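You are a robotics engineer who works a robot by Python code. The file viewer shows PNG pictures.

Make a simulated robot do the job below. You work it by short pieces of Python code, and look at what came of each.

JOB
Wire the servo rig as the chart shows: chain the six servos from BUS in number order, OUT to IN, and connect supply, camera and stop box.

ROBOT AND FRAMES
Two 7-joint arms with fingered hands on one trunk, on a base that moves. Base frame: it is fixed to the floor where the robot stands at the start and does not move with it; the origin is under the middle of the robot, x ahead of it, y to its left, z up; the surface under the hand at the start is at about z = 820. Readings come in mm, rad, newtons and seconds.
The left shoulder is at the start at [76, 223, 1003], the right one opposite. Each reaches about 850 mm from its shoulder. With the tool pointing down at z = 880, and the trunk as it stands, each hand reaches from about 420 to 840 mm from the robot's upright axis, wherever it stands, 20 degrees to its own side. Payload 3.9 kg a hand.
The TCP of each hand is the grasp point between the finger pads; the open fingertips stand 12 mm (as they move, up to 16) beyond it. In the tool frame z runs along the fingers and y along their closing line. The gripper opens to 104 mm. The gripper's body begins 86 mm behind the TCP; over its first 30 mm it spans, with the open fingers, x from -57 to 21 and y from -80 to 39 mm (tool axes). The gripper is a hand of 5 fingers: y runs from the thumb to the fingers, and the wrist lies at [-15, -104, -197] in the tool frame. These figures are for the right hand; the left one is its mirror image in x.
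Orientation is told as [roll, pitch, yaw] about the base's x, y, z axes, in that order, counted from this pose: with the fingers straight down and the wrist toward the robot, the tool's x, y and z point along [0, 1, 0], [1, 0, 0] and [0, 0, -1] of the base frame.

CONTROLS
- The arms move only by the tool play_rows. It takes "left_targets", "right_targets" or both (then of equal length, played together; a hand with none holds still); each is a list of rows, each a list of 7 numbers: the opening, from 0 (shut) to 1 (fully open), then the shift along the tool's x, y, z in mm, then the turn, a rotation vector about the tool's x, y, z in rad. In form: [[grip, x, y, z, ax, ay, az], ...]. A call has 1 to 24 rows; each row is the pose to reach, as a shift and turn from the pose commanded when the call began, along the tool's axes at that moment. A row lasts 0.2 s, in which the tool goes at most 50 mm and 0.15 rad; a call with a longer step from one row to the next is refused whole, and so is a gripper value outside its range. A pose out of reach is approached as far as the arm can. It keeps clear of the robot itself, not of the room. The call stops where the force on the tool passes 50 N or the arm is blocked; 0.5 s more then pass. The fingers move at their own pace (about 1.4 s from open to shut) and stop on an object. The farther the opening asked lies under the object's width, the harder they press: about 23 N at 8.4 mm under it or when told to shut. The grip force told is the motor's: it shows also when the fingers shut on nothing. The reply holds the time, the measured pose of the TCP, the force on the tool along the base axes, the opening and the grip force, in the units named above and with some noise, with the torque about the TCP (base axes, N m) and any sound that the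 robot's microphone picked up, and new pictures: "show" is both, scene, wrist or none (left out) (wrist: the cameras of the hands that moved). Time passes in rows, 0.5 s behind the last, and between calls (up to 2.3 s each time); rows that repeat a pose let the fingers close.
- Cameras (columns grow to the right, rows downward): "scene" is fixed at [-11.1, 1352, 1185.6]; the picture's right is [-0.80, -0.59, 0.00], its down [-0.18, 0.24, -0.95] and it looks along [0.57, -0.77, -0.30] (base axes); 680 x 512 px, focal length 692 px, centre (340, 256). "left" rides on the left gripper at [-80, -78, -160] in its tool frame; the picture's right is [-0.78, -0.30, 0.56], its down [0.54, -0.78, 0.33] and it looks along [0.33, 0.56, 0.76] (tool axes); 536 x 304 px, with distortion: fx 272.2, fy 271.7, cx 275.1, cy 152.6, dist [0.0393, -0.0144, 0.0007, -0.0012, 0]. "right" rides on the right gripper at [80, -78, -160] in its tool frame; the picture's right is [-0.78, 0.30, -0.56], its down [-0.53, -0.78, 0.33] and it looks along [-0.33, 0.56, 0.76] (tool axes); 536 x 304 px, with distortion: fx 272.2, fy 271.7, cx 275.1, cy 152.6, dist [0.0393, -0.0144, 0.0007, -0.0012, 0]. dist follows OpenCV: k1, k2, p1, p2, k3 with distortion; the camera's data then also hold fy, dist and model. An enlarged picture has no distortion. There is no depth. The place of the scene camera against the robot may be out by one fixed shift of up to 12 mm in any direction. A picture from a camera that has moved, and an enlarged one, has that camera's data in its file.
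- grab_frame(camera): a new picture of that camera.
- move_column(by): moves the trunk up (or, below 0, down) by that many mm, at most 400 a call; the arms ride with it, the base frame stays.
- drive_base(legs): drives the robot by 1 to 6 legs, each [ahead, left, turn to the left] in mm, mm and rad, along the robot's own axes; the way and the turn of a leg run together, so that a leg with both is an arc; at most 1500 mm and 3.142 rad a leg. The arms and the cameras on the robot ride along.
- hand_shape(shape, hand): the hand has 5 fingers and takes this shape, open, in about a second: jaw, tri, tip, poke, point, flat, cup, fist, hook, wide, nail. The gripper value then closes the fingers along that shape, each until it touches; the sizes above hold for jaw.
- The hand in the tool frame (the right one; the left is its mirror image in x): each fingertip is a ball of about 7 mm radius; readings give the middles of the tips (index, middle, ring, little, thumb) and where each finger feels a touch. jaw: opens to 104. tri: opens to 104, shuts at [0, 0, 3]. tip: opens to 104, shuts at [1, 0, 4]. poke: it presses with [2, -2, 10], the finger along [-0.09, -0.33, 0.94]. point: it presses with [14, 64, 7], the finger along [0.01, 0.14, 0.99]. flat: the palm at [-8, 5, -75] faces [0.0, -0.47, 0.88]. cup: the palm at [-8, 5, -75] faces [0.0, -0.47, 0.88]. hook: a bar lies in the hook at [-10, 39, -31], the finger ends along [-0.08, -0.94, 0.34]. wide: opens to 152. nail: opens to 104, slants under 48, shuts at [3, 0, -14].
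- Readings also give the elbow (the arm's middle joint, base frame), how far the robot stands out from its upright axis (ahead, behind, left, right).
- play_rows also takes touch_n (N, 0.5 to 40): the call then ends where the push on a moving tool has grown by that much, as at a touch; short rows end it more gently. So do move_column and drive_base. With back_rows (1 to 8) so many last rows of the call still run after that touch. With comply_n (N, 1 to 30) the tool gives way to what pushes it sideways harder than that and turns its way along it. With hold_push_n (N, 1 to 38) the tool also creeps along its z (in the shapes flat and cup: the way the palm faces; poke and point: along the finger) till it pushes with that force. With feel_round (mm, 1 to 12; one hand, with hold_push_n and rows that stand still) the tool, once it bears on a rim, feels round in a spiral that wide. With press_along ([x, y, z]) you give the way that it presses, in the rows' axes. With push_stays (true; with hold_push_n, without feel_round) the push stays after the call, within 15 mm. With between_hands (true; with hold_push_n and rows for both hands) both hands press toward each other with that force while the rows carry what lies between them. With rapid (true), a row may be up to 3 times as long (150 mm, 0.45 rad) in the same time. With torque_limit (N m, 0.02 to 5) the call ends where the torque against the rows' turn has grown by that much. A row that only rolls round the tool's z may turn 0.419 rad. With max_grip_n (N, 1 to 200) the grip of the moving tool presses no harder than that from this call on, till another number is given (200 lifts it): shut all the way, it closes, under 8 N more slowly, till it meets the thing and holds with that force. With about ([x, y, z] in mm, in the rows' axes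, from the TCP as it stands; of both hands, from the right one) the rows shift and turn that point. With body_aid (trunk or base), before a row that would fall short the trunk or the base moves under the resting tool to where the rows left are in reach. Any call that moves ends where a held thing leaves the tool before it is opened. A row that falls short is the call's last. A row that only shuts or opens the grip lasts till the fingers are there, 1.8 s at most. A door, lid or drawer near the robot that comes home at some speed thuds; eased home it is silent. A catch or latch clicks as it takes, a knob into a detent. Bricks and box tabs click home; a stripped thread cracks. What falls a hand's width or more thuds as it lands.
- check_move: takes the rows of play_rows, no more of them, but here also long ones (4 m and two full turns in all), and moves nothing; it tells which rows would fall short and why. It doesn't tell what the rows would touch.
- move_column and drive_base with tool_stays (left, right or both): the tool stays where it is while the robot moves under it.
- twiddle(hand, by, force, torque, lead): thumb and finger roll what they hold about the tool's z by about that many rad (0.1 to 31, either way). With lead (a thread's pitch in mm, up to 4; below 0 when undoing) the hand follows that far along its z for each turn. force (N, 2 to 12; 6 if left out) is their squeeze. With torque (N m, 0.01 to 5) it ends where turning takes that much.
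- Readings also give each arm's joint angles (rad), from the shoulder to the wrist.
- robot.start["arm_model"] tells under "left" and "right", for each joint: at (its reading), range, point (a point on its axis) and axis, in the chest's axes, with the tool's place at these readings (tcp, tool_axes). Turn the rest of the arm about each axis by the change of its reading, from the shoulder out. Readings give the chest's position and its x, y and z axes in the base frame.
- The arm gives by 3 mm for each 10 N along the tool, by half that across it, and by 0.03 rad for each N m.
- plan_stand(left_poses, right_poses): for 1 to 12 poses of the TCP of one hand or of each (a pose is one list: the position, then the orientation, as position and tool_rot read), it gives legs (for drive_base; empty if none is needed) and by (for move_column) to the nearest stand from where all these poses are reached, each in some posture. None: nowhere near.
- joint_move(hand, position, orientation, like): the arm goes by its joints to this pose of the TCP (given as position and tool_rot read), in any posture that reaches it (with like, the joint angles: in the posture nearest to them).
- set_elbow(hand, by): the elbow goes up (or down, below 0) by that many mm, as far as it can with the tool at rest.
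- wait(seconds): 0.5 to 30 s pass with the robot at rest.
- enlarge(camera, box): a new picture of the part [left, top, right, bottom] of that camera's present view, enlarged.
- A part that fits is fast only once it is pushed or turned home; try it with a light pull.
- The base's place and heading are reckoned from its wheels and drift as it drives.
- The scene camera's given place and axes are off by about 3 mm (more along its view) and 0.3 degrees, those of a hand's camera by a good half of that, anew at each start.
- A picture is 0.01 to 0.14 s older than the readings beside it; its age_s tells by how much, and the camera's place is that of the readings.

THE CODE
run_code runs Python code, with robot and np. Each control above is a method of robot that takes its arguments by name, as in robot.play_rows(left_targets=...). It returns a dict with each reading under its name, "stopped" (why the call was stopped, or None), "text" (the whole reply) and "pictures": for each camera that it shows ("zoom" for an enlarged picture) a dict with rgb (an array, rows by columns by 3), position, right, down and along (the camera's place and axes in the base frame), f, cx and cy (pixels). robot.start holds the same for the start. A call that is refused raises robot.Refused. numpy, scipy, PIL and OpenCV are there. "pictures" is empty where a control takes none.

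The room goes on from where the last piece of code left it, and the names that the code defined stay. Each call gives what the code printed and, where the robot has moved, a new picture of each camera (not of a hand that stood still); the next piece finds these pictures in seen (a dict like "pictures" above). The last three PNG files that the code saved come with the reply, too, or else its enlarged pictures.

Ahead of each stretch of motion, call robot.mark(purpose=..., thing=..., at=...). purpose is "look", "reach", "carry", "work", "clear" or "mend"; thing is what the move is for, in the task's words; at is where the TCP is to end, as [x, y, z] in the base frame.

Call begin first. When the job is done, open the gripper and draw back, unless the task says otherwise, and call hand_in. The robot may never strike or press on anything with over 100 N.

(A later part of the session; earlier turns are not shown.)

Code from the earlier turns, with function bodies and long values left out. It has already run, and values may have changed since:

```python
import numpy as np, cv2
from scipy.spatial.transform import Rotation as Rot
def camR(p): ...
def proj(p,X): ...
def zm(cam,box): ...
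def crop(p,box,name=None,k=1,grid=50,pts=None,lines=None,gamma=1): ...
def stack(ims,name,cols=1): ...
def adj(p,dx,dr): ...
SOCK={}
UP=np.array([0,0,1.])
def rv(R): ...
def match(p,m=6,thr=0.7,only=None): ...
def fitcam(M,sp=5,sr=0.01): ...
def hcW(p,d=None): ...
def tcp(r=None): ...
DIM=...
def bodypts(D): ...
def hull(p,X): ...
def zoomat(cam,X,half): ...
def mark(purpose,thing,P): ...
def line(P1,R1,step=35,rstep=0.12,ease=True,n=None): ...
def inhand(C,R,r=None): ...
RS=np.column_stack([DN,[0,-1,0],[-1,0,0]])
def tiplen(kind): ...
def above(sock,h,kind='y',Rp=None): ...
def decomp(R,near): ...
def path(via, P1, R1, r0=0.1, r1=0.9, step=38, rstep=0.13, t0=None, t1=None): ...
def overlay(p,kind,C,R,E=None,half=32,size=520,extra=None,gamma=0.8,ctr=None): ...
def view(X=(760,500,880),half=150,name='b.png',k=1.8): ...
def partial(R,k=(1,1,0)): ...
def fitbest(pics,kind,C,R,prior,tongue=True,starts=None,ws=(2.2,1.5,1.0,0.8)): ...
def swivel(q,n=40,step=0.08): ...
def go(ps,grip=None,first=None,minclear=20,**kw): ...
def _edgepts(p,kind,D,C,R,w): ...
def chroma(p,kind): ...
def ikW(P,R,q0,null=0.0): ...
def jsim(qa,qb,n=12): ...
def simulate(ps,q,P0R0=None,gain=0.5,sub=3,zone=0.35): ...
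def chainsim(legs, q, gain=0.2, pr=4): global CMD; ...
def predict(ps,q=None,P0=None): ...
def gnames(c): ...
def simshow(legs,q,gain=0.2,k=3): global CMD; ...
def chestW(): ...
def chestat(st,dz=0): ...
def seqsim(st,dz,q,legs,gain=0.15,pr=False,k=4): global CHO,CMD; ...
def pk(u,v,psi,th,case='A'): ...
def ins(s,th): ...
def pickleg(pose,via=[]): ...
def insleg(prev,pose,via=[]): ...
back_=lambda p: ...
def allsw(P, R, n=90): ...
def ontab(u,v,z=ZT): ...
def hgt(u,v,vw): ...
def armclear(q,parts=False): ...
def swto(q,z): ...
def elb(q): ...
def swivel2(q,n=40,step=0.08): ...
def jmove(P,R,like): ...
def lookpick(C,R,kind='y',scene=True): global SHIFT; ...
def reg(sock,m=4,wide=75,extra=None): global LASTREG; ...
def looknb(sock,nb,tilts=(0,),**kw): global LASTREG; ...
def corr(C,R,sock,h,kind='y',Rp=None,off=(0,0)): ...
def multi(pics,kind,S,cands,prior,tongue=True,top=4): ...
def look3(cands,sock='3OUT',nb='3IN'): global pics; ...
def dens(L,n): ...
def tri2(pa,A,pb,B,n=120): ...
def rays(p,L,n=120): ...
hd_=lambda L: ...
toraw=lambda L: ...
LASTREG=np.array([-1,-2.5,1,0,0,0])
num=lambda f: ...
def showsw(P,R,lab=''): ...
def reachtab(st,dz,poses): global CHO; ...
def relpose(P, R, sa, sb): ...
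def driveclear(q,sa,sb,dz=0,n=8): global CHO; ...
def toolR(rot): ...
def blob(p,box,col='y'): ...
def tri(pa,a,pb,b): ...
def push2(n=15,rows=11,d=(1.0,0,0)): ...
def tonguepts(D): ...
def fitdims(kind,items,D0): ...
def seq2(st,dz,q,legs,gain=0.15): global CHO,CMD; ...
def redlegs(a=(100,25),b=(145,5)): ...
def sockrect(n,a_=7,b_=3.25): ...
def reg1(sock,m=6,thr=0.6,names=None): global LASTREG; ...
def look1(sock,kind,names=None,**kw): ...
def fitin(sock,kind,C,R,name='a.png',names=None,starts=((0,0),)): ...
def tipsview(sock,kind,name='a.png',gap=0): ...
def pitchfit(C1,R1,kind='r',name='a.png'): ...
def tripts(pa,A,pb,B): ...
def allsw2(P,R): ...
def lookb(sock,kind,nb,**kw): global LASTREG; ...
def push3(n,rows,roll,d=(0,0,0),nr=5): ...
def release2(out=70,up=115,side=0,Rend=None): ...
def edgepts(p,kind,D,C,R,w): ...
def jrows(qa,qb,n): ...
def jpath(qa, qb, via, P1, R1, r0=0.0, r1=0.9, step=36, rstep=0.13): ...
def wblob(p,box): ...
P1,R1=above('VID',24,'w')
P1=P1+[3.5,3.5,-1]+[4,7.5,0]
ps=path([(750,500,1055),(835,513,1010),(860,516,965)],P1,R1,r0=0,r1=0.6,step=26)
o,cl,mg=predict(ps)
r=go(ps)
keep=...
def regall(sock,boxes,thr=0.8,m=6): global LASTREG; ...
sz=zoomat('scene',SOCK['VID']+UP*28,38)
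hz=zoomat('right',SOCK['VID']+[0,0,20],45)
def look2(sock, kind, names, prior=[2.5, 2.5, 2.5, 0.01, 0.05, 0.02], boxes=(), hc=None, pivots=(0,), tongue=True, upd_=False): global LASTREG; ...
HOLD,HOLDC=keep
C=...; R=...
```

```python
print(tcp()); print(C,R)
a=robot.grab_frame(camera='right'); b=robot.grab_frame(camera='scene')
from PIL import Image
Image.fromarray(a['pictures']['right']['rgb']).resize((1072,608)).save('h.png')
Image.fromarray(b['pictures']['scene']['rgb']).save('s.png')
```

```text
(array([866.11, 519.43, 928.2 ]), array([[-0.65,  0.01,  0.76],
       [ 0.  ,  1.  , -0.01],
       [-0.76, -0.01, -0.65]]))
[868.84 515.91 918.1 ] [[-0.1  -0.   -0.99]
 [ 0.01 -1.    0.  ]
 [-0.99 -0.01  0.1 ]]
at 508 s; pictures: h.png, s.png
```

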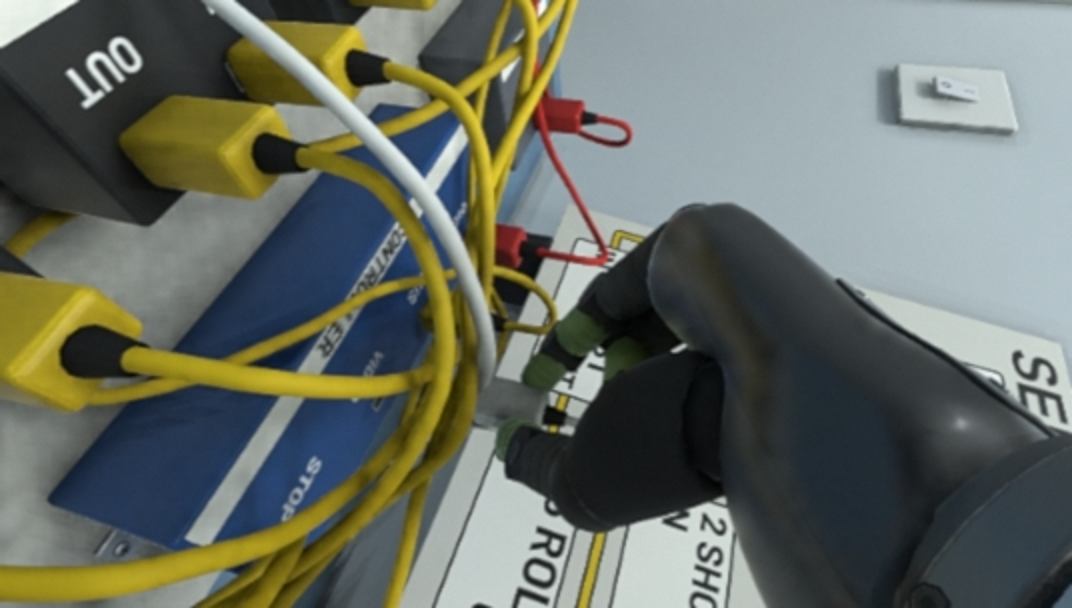

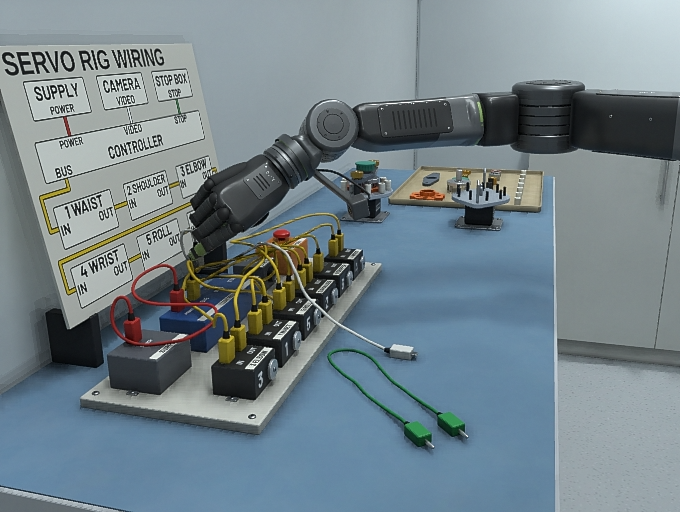

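```python
sz=zoomat('scene',SOCK['VID']+UP*20,45); pz=zoomat('right',SOCK['VID']+UP*20,45)
stack([overlay(q,'w',C,R,half=44,size=800,gamma=0.6,extra=[sockrect('VID')],ctr=SOCK['VID']+UP*22) for q in (pz,sz)],'a.png',cols=2)
```

```text
at 508 s; pictures: a.png
```

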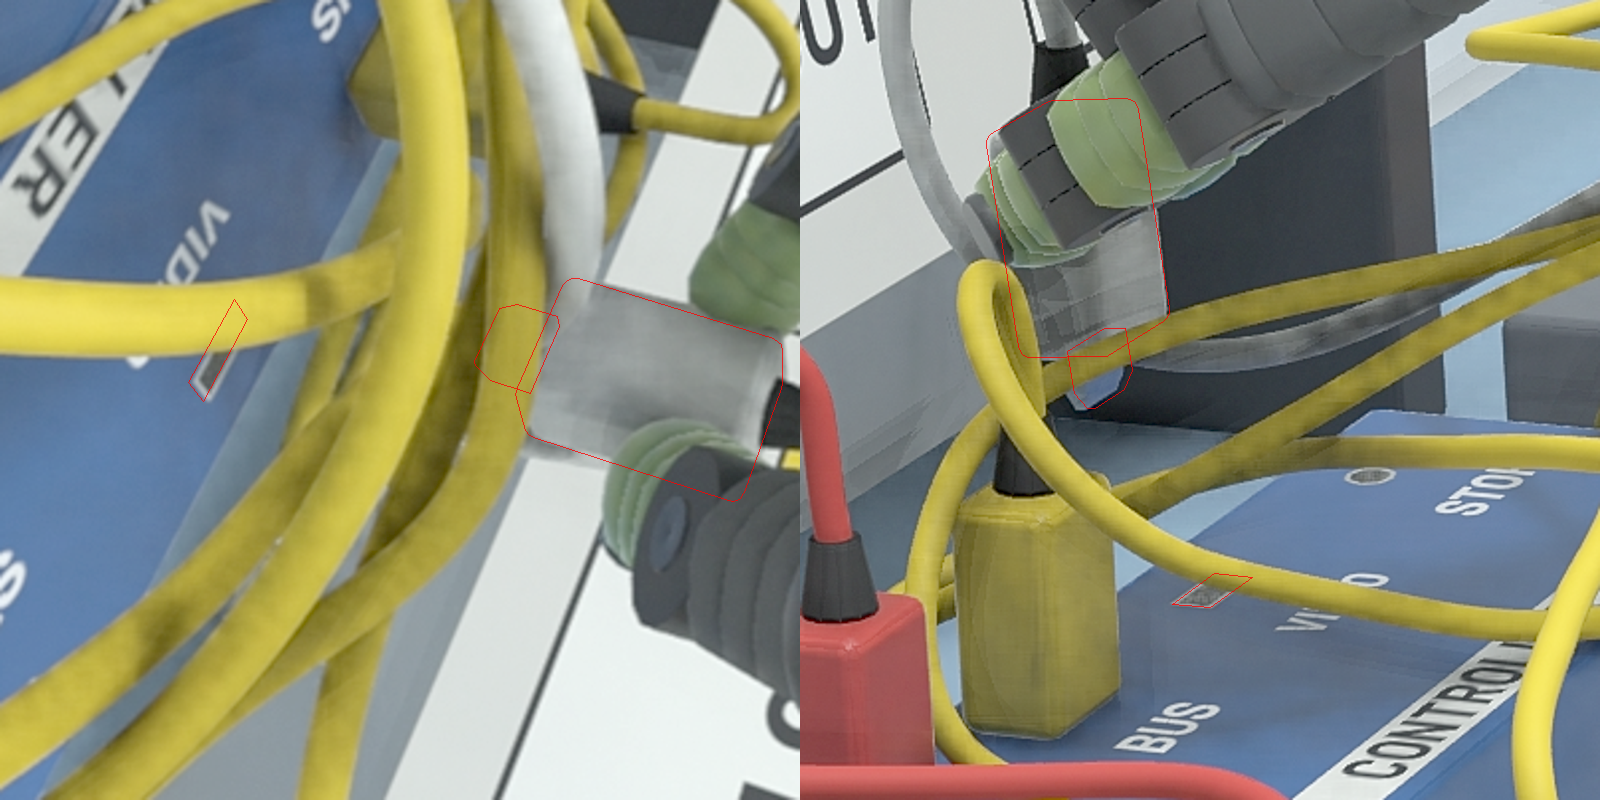

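```python
Rp_=partial(R,(.8,.9,.0))
P1,R1=corr(C,R,'VID',4,'w',Rp=Rp_,off=(3.5,7.0))
mark('carry','white camera cable plug to controller VIDEO',corr(C,R,'VID',0,'w',Rp=Rp_)[0])
print(P1,decomp(R1,80)[:2], 'cam',P1+R1@np.array([80,-78,-160]))
Ph,Rh=tcp(); HOLD=inhand(C,R)
_p=adj(zoomat('right',SOCK['VID']+[-2,0,20],38),LASTREG[:3],LASTREG[3:]); HOLDC=(camR(_p)@(C-_p['position']),camR(_p)@R)
r=go(line(P1,R1,n=6),touch_n=4)
if r is not None:
    C,R,pics=look2('VID','w',['tSTP','t5OUT','tVID','sSTP','tBUS','t2IN','sVID'],boxes=[[100,170,300,284],[0,0,200,114]],pivots=(0,-3,3))
```

```text
[861.7  515.31 906.46] (np.float64(179.3105744164656), np.float64(-54.48522646983805)) cam [684.08 439.88 935.52]
rows 6 arm clearance 55 joint margin 0.9 lowest elbow 1068 end q [ 1.65  0.76 -1.64  1.25  1.9  -0.41 -1.56] [ 445.  266. 1068.]
t 509.4 stop: None | W [862.01 513.8  905.3 ] err [ 0.31 -1.51 -1.16] [ 0.04  0.16 -0.11] F [ 1.14 -0.1   1.7 ] w 13.4 g 9.7 q [1.658, 0.764, -1.653, 1.257, 1.92, -0.403, -1.564] elb [ 447.  262. 1069.]
    right_touch : [[0.7, 8.4, 3.6], None, None, None, [0.5, -8.0, 2.9]]
    right joints allow a turn about the tool's z of : [0.349, -3.142]
    stops so far : 2
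reg [('tSTP', [1.7, 0.7]), ('t5OUT', [1.4, 0.5])] [-1.4  -0.49  0.01  0.12  0.64 -0.72] 0.01
  score 112 tip [2.91 6.41 4.65] turn [-0.36  1.04  0.25] [58, 69, 13, 9] (0.17, 0.75)
  score 109 tip [4.15 7.01 4.25] turn [-0.75  2.3   0.31] [59, 62, 13, 8] (0.16, 0.77)
  score 109 tip [2.76 6.38 4.59] turn [0.   0.04 0.15] [58, 68, 13, 10] (0.19, 0.73)
  score 107 tip [2.22 5.88 4.88] turn [0.46 0.97 0.03] [59, 65, 13, 9] (0.16, 0.73)
at 510 s; pictures: scene, right, a.png
```

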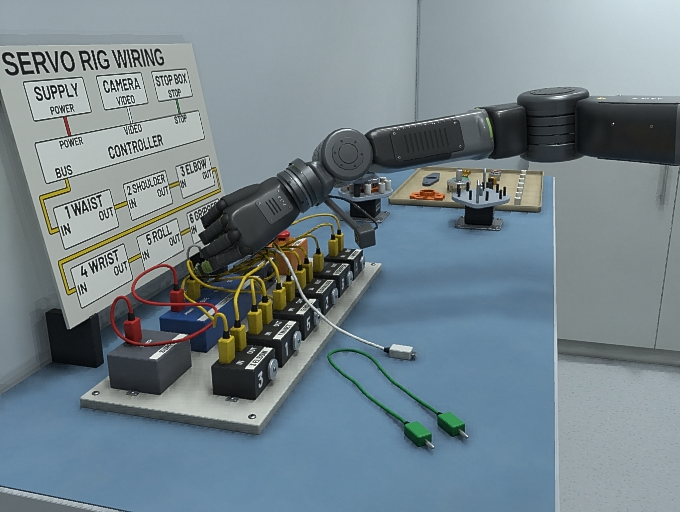

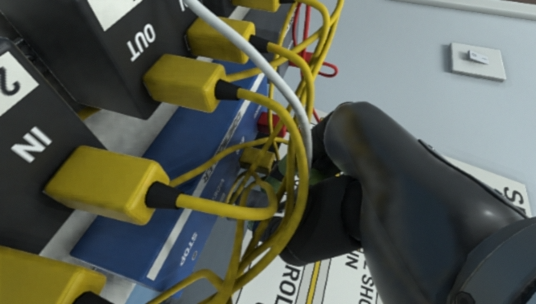

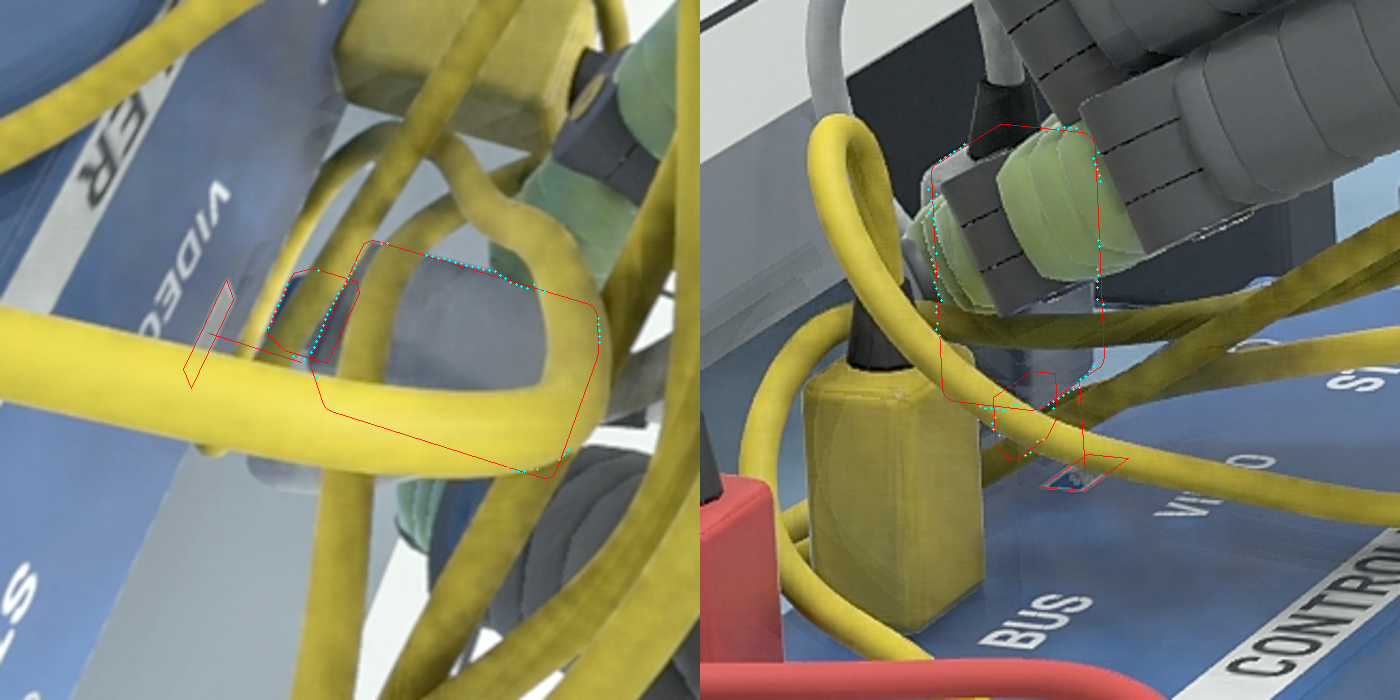

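```python
S=SOCK['VID']
def raw_crop(p,X,half,size=900,gamma=0.55):
    mm=p['f']/np.linalg.norm(X-p['position']); c_=proj(p,X)[0]; hw=int(half*mm); l,t=int(c_[0])-hw,int(c_[1])-hw
    return crop(p,[l,t,l+2*hw,t+2*hw],k=size/(2*hw),grid=0,lines=[],gamma=gamma)
stack([raw_crop(q,S+[2,4,15],26) for q in pics],'a.png',cols=2)
```

```text
at 510 s; pictures: a.png
```

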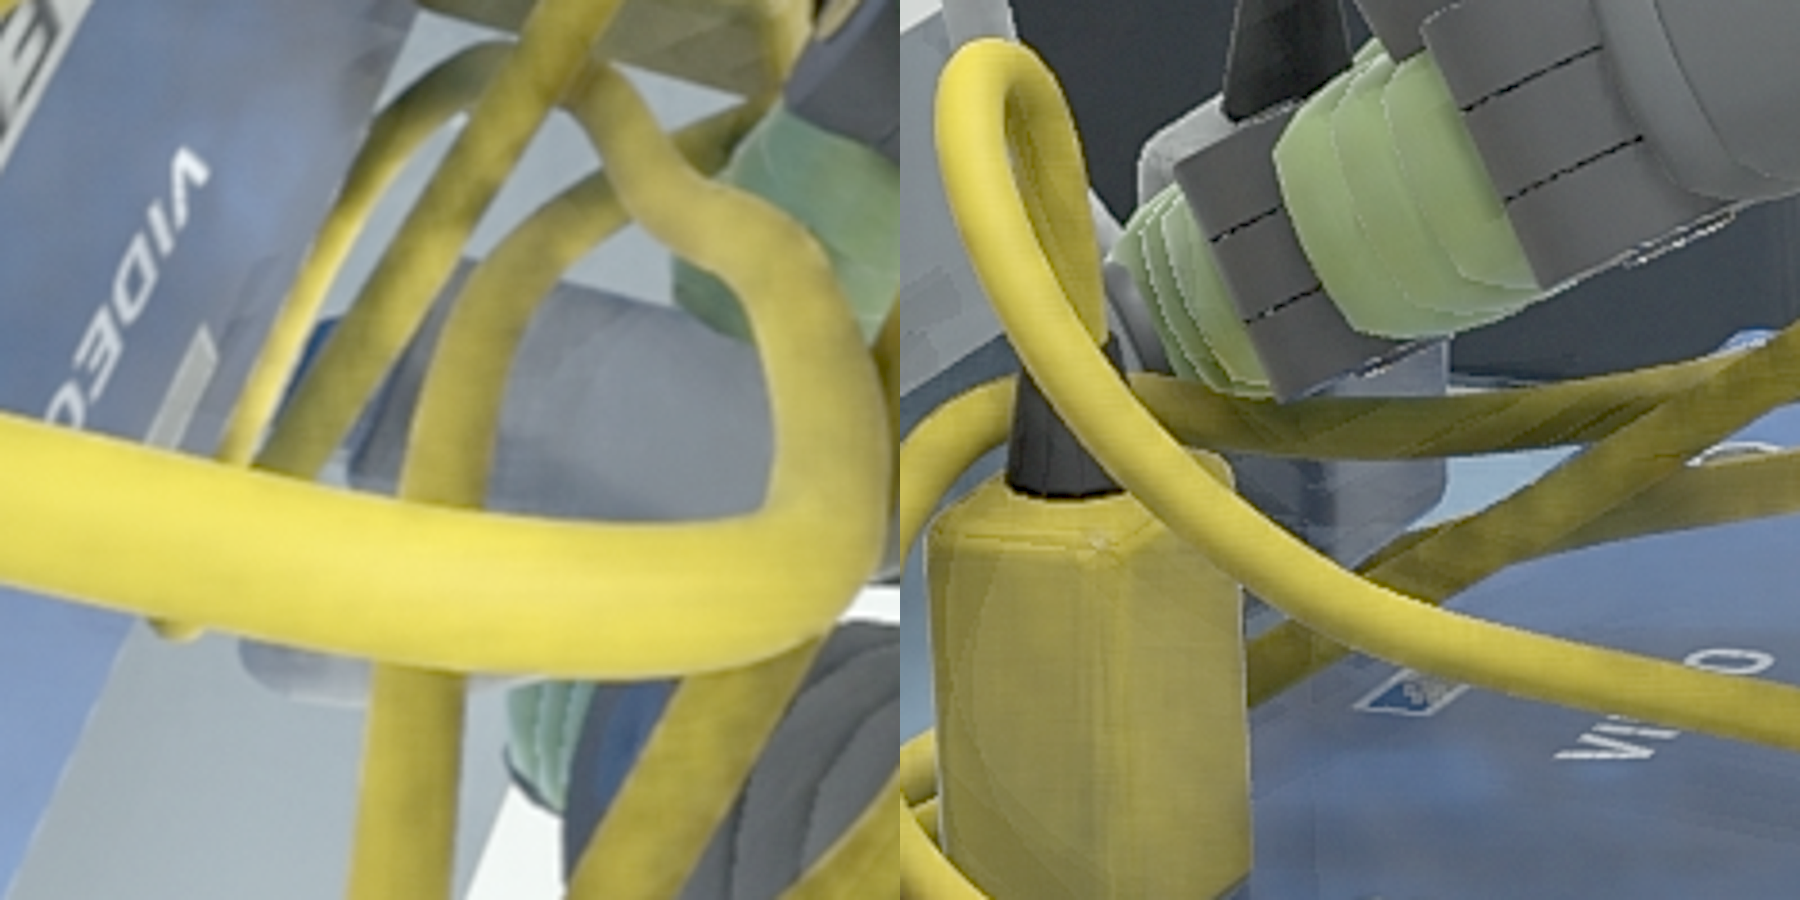

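```python
print({k:np.round(v,1).tolist() for k,v in SOCK.items()})
def avgzoom(cam,X,half,n=5):
    ps=[zoomat(cam,X,half) for i in range(n)]; p=ps[0]; p['rgb']=np.mean([q['rgb'].astype(float) for q in ps],0).astype(np.uint8); return p
sa=avgzoom('scene',S+[2,4,12],20); ha=adj(avgzoom('right',S+[2,4,10],22),LASTREG[:3],LASTREG[3:])
stack([raw_crop(ha,S+[2,4,9],16,size=800,gamma=.6),raw_crop(sa,S+[2,4,9],16,size=800,gamma=.6),overlay(ha,'w',C,R,half=16,size=800,gamma=.6,extra=[sockrect('VID')],ctr=S+[2,4,9]),overlay(sa,'w',C,R,half=16,size=800,gamma=.6,extra=[sockrect('VID')],ctr=S+[2,4,9])],'a.png',cols=2)
```

```text
{'3IN': [751.6, 682.7, 867.7], '3OUT': [751.7, 653.0, 867.7], '1IN': [751.6, 607.7, 867.7], '1OUT': [751.7, 577.9, 867.7], '5IN': [751.6, 532.6, 867.7], '5OUT': [751.6, 502.8, 867.7], '2IN': [751.6, 457.5, 867.7], '2OUT': [751.6, 427.7, 867.7], '6IN': [751.6, 382.3, 867.7], '6OUT': [751.6, 352.4, 867.7], '4IN': [751.6, 307.0, 867.7], '4OUT': [751.6, 277.2, 867.7], 'SUP': [862.2, 677.6, 873.4], 'PWR': [861.7, 584.1, 873.4], 'BUS': [861.8, 544.4, 873.4], 'VID': [861.6, 504.7, 873.4], 'STP': [861.8, 465.2, 873.4], 'CAM': [861.6, 381.0, 873.4], 'SBX': [861.7, 304.1, 873.4]}
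at 510 s; pictures: a.png
```

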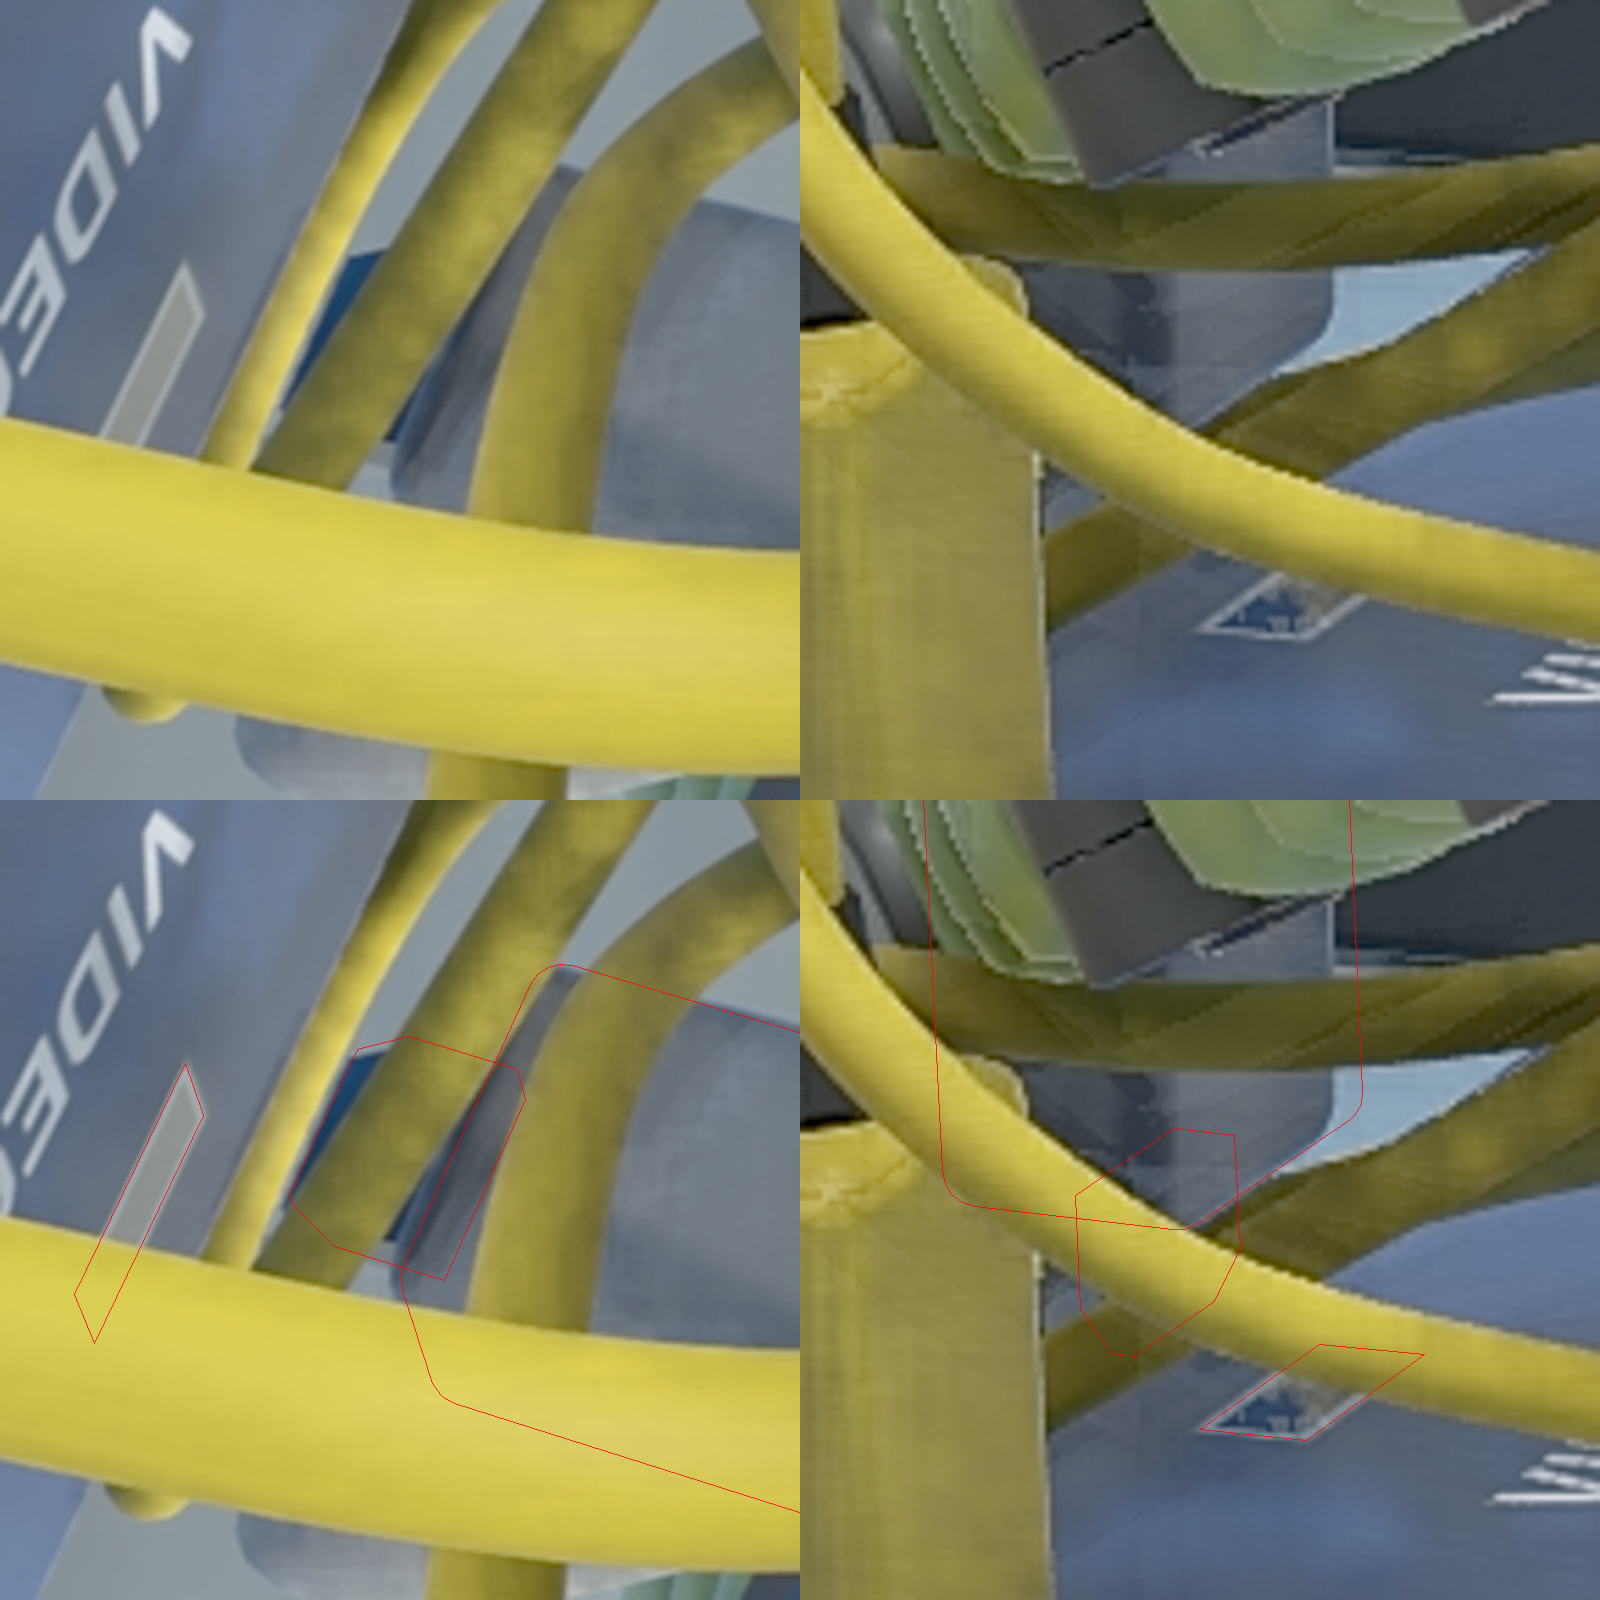

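```python
sw=avgzoom('scene',S+[-20,0,15],60,3); hw_=adj(avgzoom('right',S+[-5,0,15],55,3),LASTREG[:3],LASTREG[3:])
print(sw['rgb'].shape,hw_['rgb'].shape,sa['rgb'].shape,ha['rgb'].shape)
crop(sw,[0,0,680,512],k=2.2,grid=50,gamma=.65).save('a.png'); crop(hw_,[0,0,hw_['rgb'].shape[1],hw_['rgb'].shape[0]],k=2.6,grid=50,gamma=.65).save('b.png')
```

```text
(512, 680, 3) (306, 536, 3) (512, 680, 3) (306, 536, 3)
at 510 s; pictures: a.png, b.png
```

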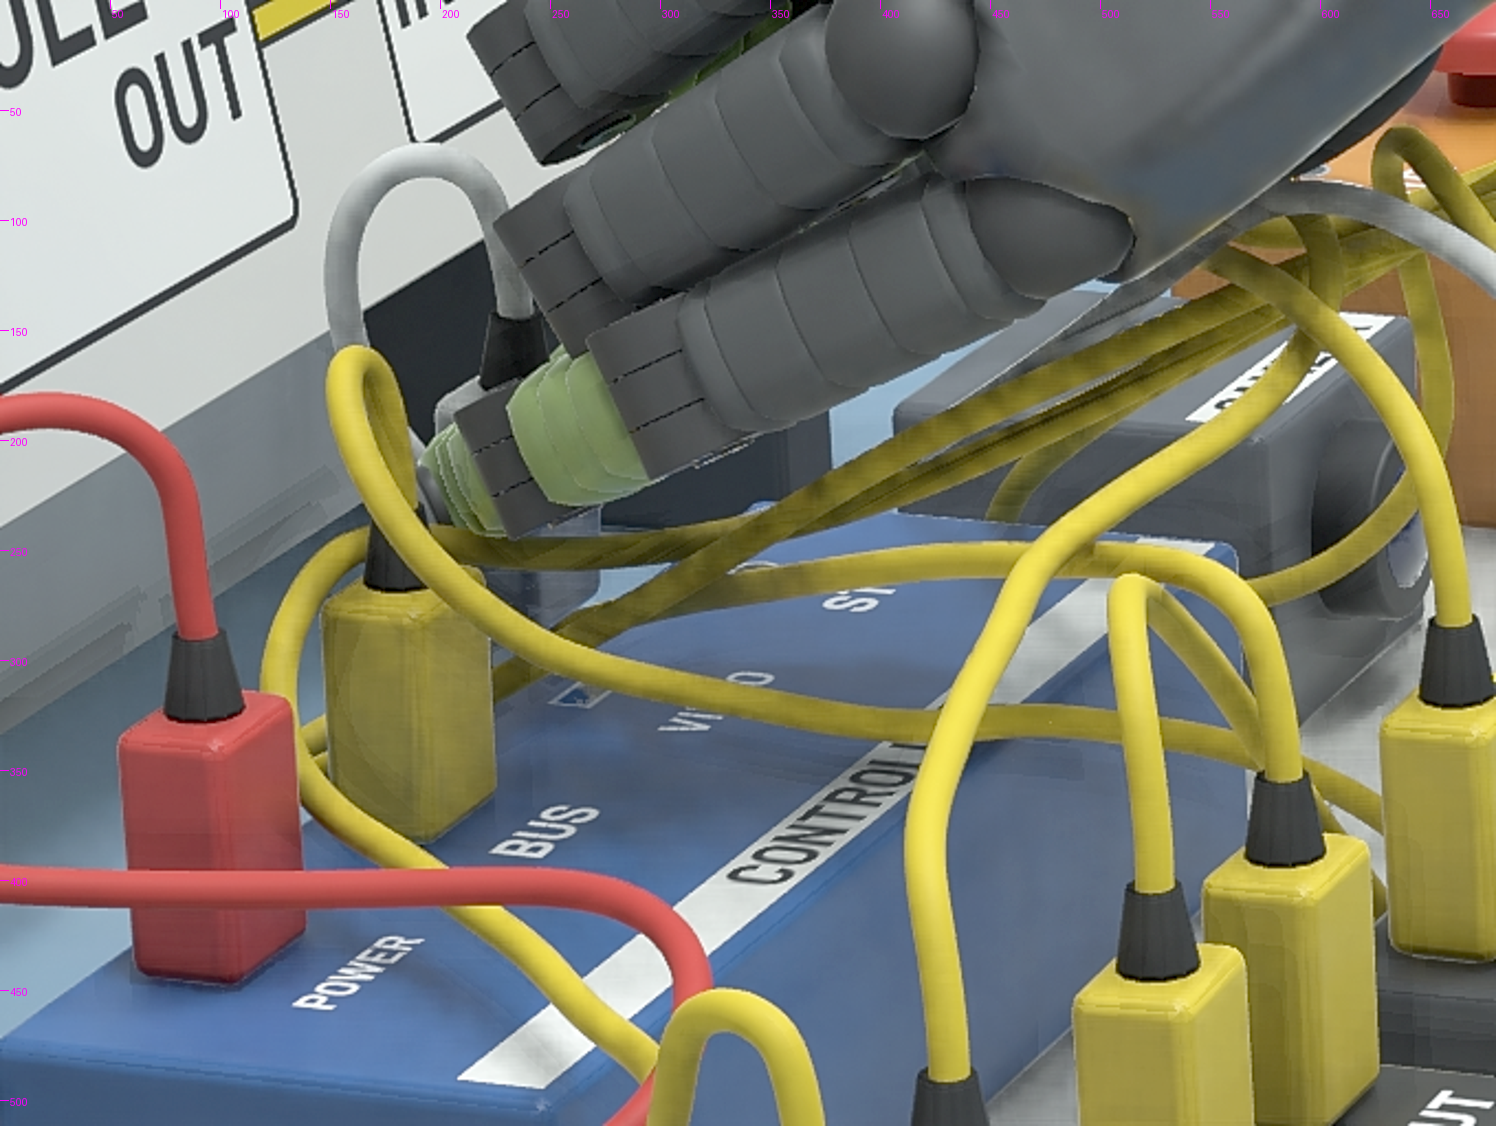

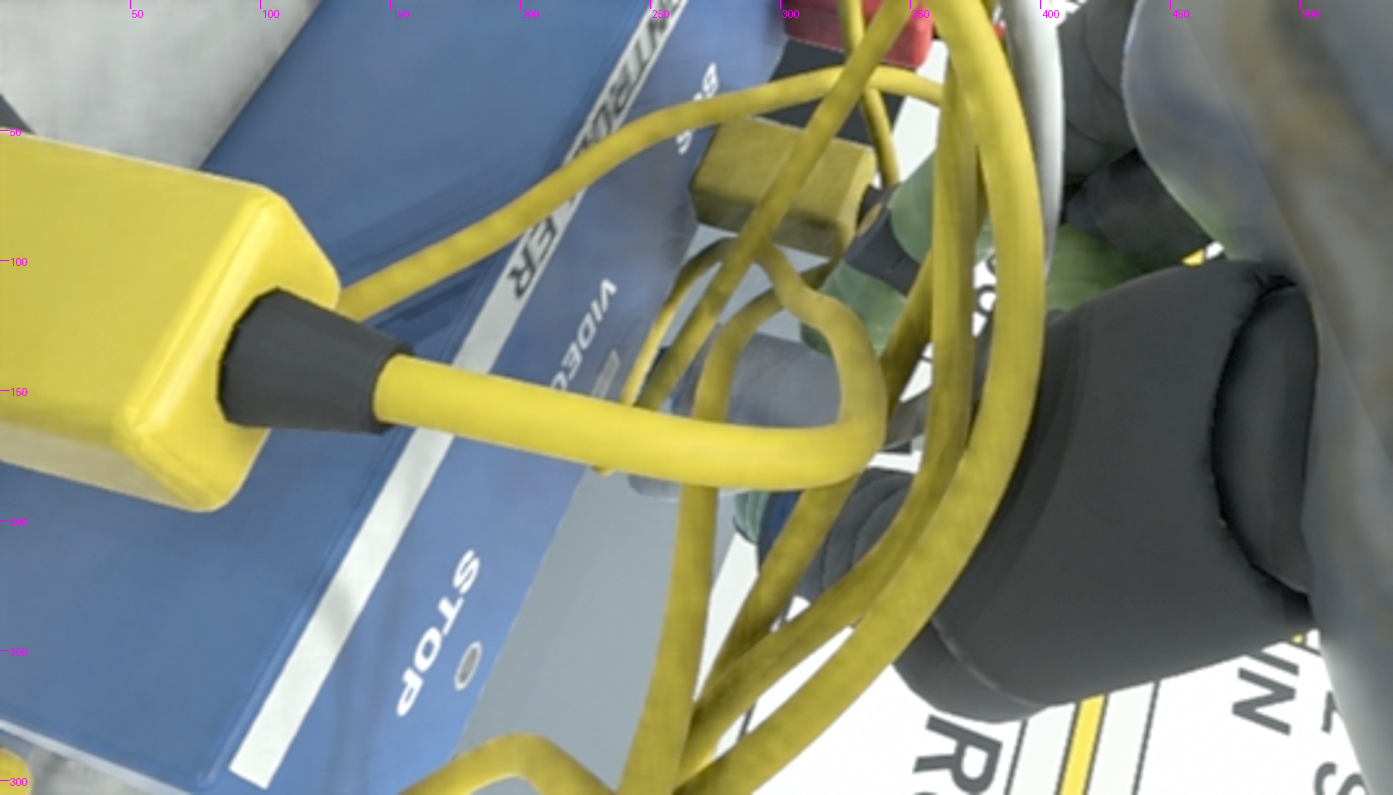

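```python
A_=np.array([(900,10),(830,115),(745,250),(690,340),(650,400),(615,450)])/2.6
B_=np.array([(1000,555),(850,575),(760,590),(620,614),(575,632)])/2.2
o=tripts(hw_,A_,sw,B_); print('1OUT strand rel. VID'); print(np.c_[o[:,:3]-S,o[:,3]].round(1))
A_=np.array([(865,400),(840,320),(795,295),(765,255),(730,248)])/2.6
B_=np.array([(1050,385),(850,495),(700,585),(590,640),(500,680)])/2.2
o=tripts(hw_,A_,sw,B_); print('2IN strand rel. VID'); print(np.c_[o[:,:3]-S,o[:,3]].round(1))
A_=np.array([(675,700),(700,500),(712,380),(735,325),(780,300),(830,265)])/2.6
B_=np.array([(1100,400),(900,485),(700,545),(550,553),(440,545)])/2.2
o=tripts(hw_,A_,sw,B_); print('C3 strand rel. VID'); print(np.c_[o[:,:3]-S,o[:,3]].round(1))
ha['E']=[]; sa['E']=[]
outs=fitbest([ha,sa],'w',C+[1.3,.6,-.3],R,[.8,.8,.8,.01,.03,.02],True,starts=[(a_,0) for a_ in (-2,0,2)],ws=(.9,.7,.5))
for sc,c_,r_,inf,_ in outs[:4]: print('  score',round(sc),'tip',c_+r_[:,0]*tiplen('w')-S,'turn',np.degrees(rv(RS@r_.T)),inf['n'],inf['med'])
_,C,R,inf,Es=outs[0]; ha['E'],sa['E']=Es
stack([overlay(q,'w',C,R,half=22,size=800,gamma=.6,extra=[sockrect('VID')],ctr=S+[2,4,17]) for q in (ha,sa)],'a.png',cols=2)
```

```text
1OUT strand rel. VID
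[[-61.5  29.7  32.3   3.1]
 [-58.9  31.7  32.    2.5]
 [-56.3  33.7  31.7   1.9]
 [-53.7  35.6  31.3   1.3]
 [-51.1  37.6  31.    0.8]
 [-48.5  39.6  30.6   0.2]
 [-41.   31.7  26.5   0. ]
 [-33.3  23.7  22.5   0. ]
 [-26.3  17.3  19.1   0. ]
 [-19.4  11.2  15.9   0. ]
 [-12.7   5.6  12.8   0. ]
 [ -3.6  -4.4   7.8   0.1]
 [ -0.5  -3.3   6.8   0.2]
 [ -2.6   7.9   9.5   0. ]]
2IN strand rel. VID
[[-52.5  -4.6  37.1   0. ]
 [-48.6  -2.4  35.    0. ]
 [-44.7  -0.3  32.8   0. ]
 [-40.8   1.9  30.6   0. ]
 [-37.1   4.4  28.6   0. ]
 [-33.6   7.2  26.5   0. ]
 [-30.3  10.1  24.5   0. ]
 [-26.8  12.9  22.3   0. ]
 [-23.1  15.2  20.1   0. ]
 [-19.2  17.3  17.9   0. ]
 [-15.2  19.3  15.9   0. ]
 [-11.2  21.4  13.9   0. ]
 [ -7.1  23.4  12.1   0. ]
 [ -3.   25.4  10.3   0. ]]
C3 strand rel. VID
[[-58.9  -2.8  36.5   0. ]
 [-53.4  -2.8  33.6   0. ]
 [-42.4 -14.5  26.5   0. ]
 [-38.2 -11.2  25.    0. ]
 [-33.8  -8.3  23.5   0. ]
 [-33.1   2.4  24.9   0. ]
 [-25.1  -2.   20.7   0. ]
 [-20.4   0.5  19.3   0. ]
 [-14.7   1.2  18.    0. ]
 [ -8.5   1.   16.9   0. ]
 [ -2.3   0.9  16.    0. ]
 [ -6.9  21.1  23.    0. ]
 [ 10.8  -0.4  14.5   0. ]
 [ 17.7  -1.8  14.    0. ]]
  score 106 tip [2.48 6.2  4.75] turn [-1.12  1.3   0.4 ] [50, 61, 12, 10] (0.19, 0.8)
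  score 99 tip [4.08 6.91 4.16] turn [-0.77  2.1   0.29] [52, 55, 10, 7] (0.18, 0.8)
  score 63 tip [6.14 7.5  3.61] turn [0.4  0.44 0.27] [49, 16, 12, 0] (0.2, 0.82)
at 510 s; pictures: a.png
```

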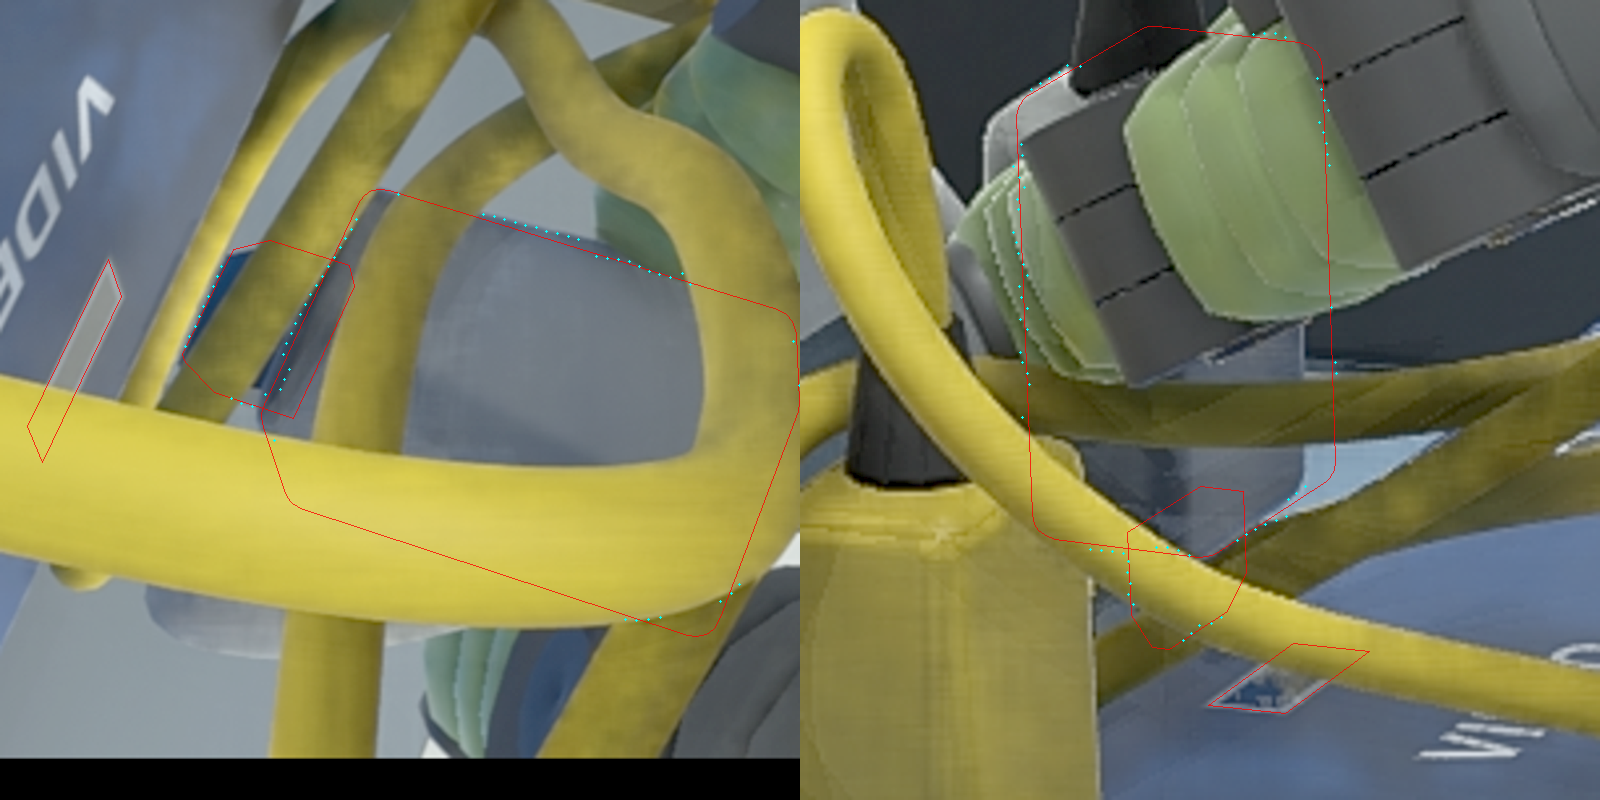

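```python
_,C,R,inf,Es=outs[1]
HOLD=inhand(C,R); HOLDC=(camR(ha)@(C-ha['position']),camR(ha)@R)
Rp_=partial(R,(.5,.5,.0))
ps=[corr(C,R,'VID',h_,'w',Rp=Rp_,off=o_) for h_,o_ in [(2.8,(4.1,6.9)),(1.6,(3.8,6.2)),(1.3,(2.6,4.2)),(1.3,(1.2,2)),(1.3,(0.2,0.3)),(1.3,(-.3,-.5))]]
r=go(ps,touch_n=3.5)
def pair(sock,half=24,ctr=(0,0,12),names=['tSTP','t5OUT','tVID','sSTP','tBUS','t2IN','sVID'],boxes=[[100,170,300,284],[0,0,200,114]]):
    global LASTREG
    S=SOCK[sock]; pz=avgzoom('right',S+ctr,half+6,3); M=match(zoomat('right',S+[-2,0,20],38),m=6,thr=0.75,only=names)
    for b_ in boxes: M+=match(hcW(zm('right',b_)),m=6,thr=0.75,only=names)
    if M:
        x,rms=fitcam(M,2.0,0.003); LASTREG=x; print('reg',[(a[0],a[4][:2].round(1).tolist()) for a in M],x*[1,1,1,1e3,1e3,1e3],round(rms,2))
    return adj(pz,LASTREG[:3],LASTREG[3:]),avgzoom('scene',S+ctr,half,3)
ha,sa=pair('VID')
C,R=ha['position']+camR(ha).T@HOLDC[0],camR(ha).T@HOLDC[1]; print('tip',C+R[:,0]*tiplen('w')-S,'turn',np.degrees(rv(RS@R.T)))
stack([overlay(q,'w',C,R,half=24,size=800,gamma=.6,extra=[sockrect('VID')],ctr=S+[0,0,14]) for q in (ha,sa)],'a.png',cols=2)
```

```text
rows 6 arm clearance 54 joint margin 0.9 lowest elbow 1070 end q [ 1.66  0.78 -1.66  1.26  1.92 -0.43 -1.56] [ 442.  261. 1070.]
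t 511.0 stop: None | W [857.52 507.68 903.4 ] err [-0.62  1.1   0.91] [-0.   -0.07 -0.02] F [0.29 0.21 0.7 ] w 13.4 g 10.3 q [1.658, 0.78, -1.649, 1.265, 1.92, -0.424, -1.562] elb [ 439.  261. 1067.]
    right_touch : [[1.2, 8.9, 4.0], None, None, None, [0.7, -7.0, 1.3]]
    right joints allow a turn about the tool's z of : [0.349, -3.142]
    stops so far : 2
reg [('tSTP', [-2.7, -1.0]), ('t5OUT', [-0.5, -1.6])] [-0.45  0.37  1.12  0.09 -0.43  0.18] 0.0
tip [-0.71 -0.32  1.7 ] turn [-0.35  1.06  0.37]
at 511 s; pictures: scene, right, a.png
```

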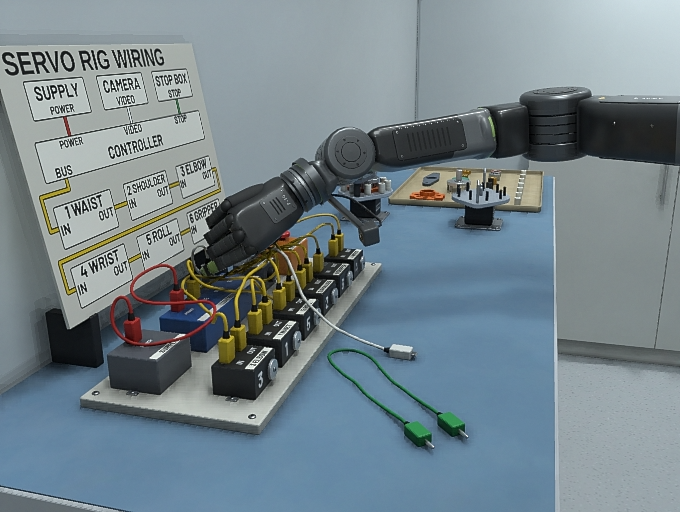

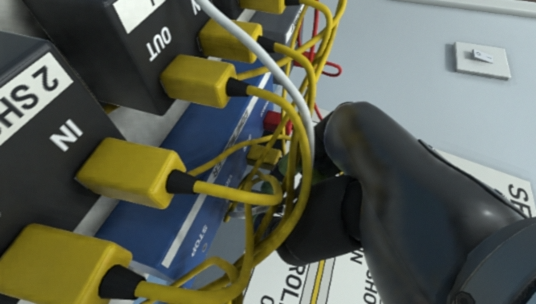

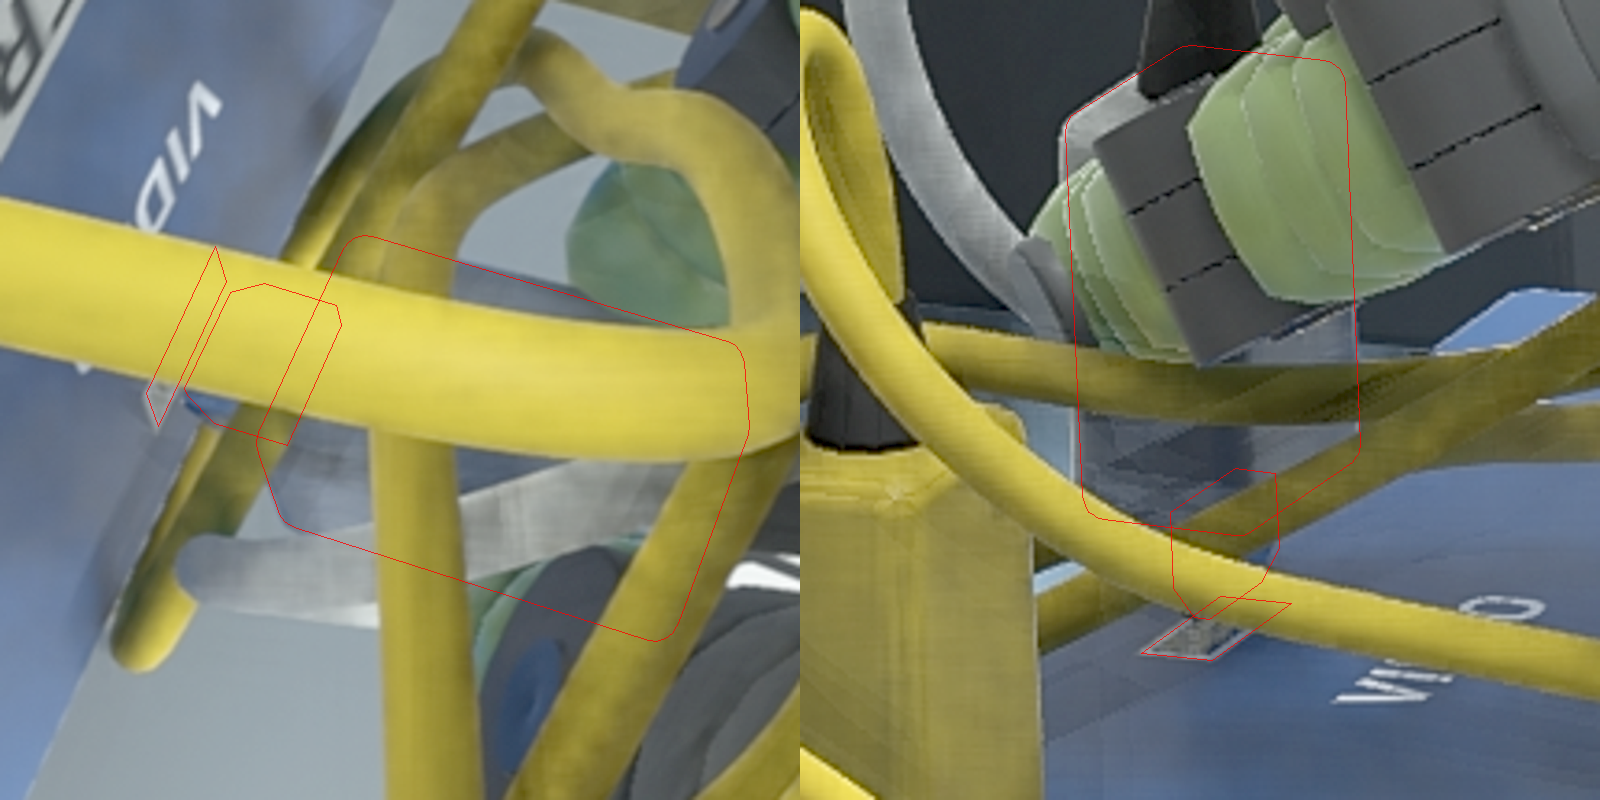

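```python
sw=avgzoom('scene',S+[-20,0,15],45,4); hw_=adj(avgzoom('right',S+[-5,0,12],36,4),LASTREG[:3],LASTREG[3:])
def outline(p,kind,C,R):
    Ls=[]
    for f_ in (bodypts,tonguepts):
        H=hull(p,f_(DIM[kind])@R.T+C); Ls.append(np.vstack([H,H[:1]]))
    return Ls
crop(sw,[0,0,680,512],k=2.2,grid=50,gamma=.6).save('a.png'); crop(hw_,[0,0,hw_['rgb'].shape[1],hw_['rgb'].shape[0]],k=2.8,grid=50,gamma=.6).save('b.png')
```

```text
at 511 s; pictures: a.png, b.png
```

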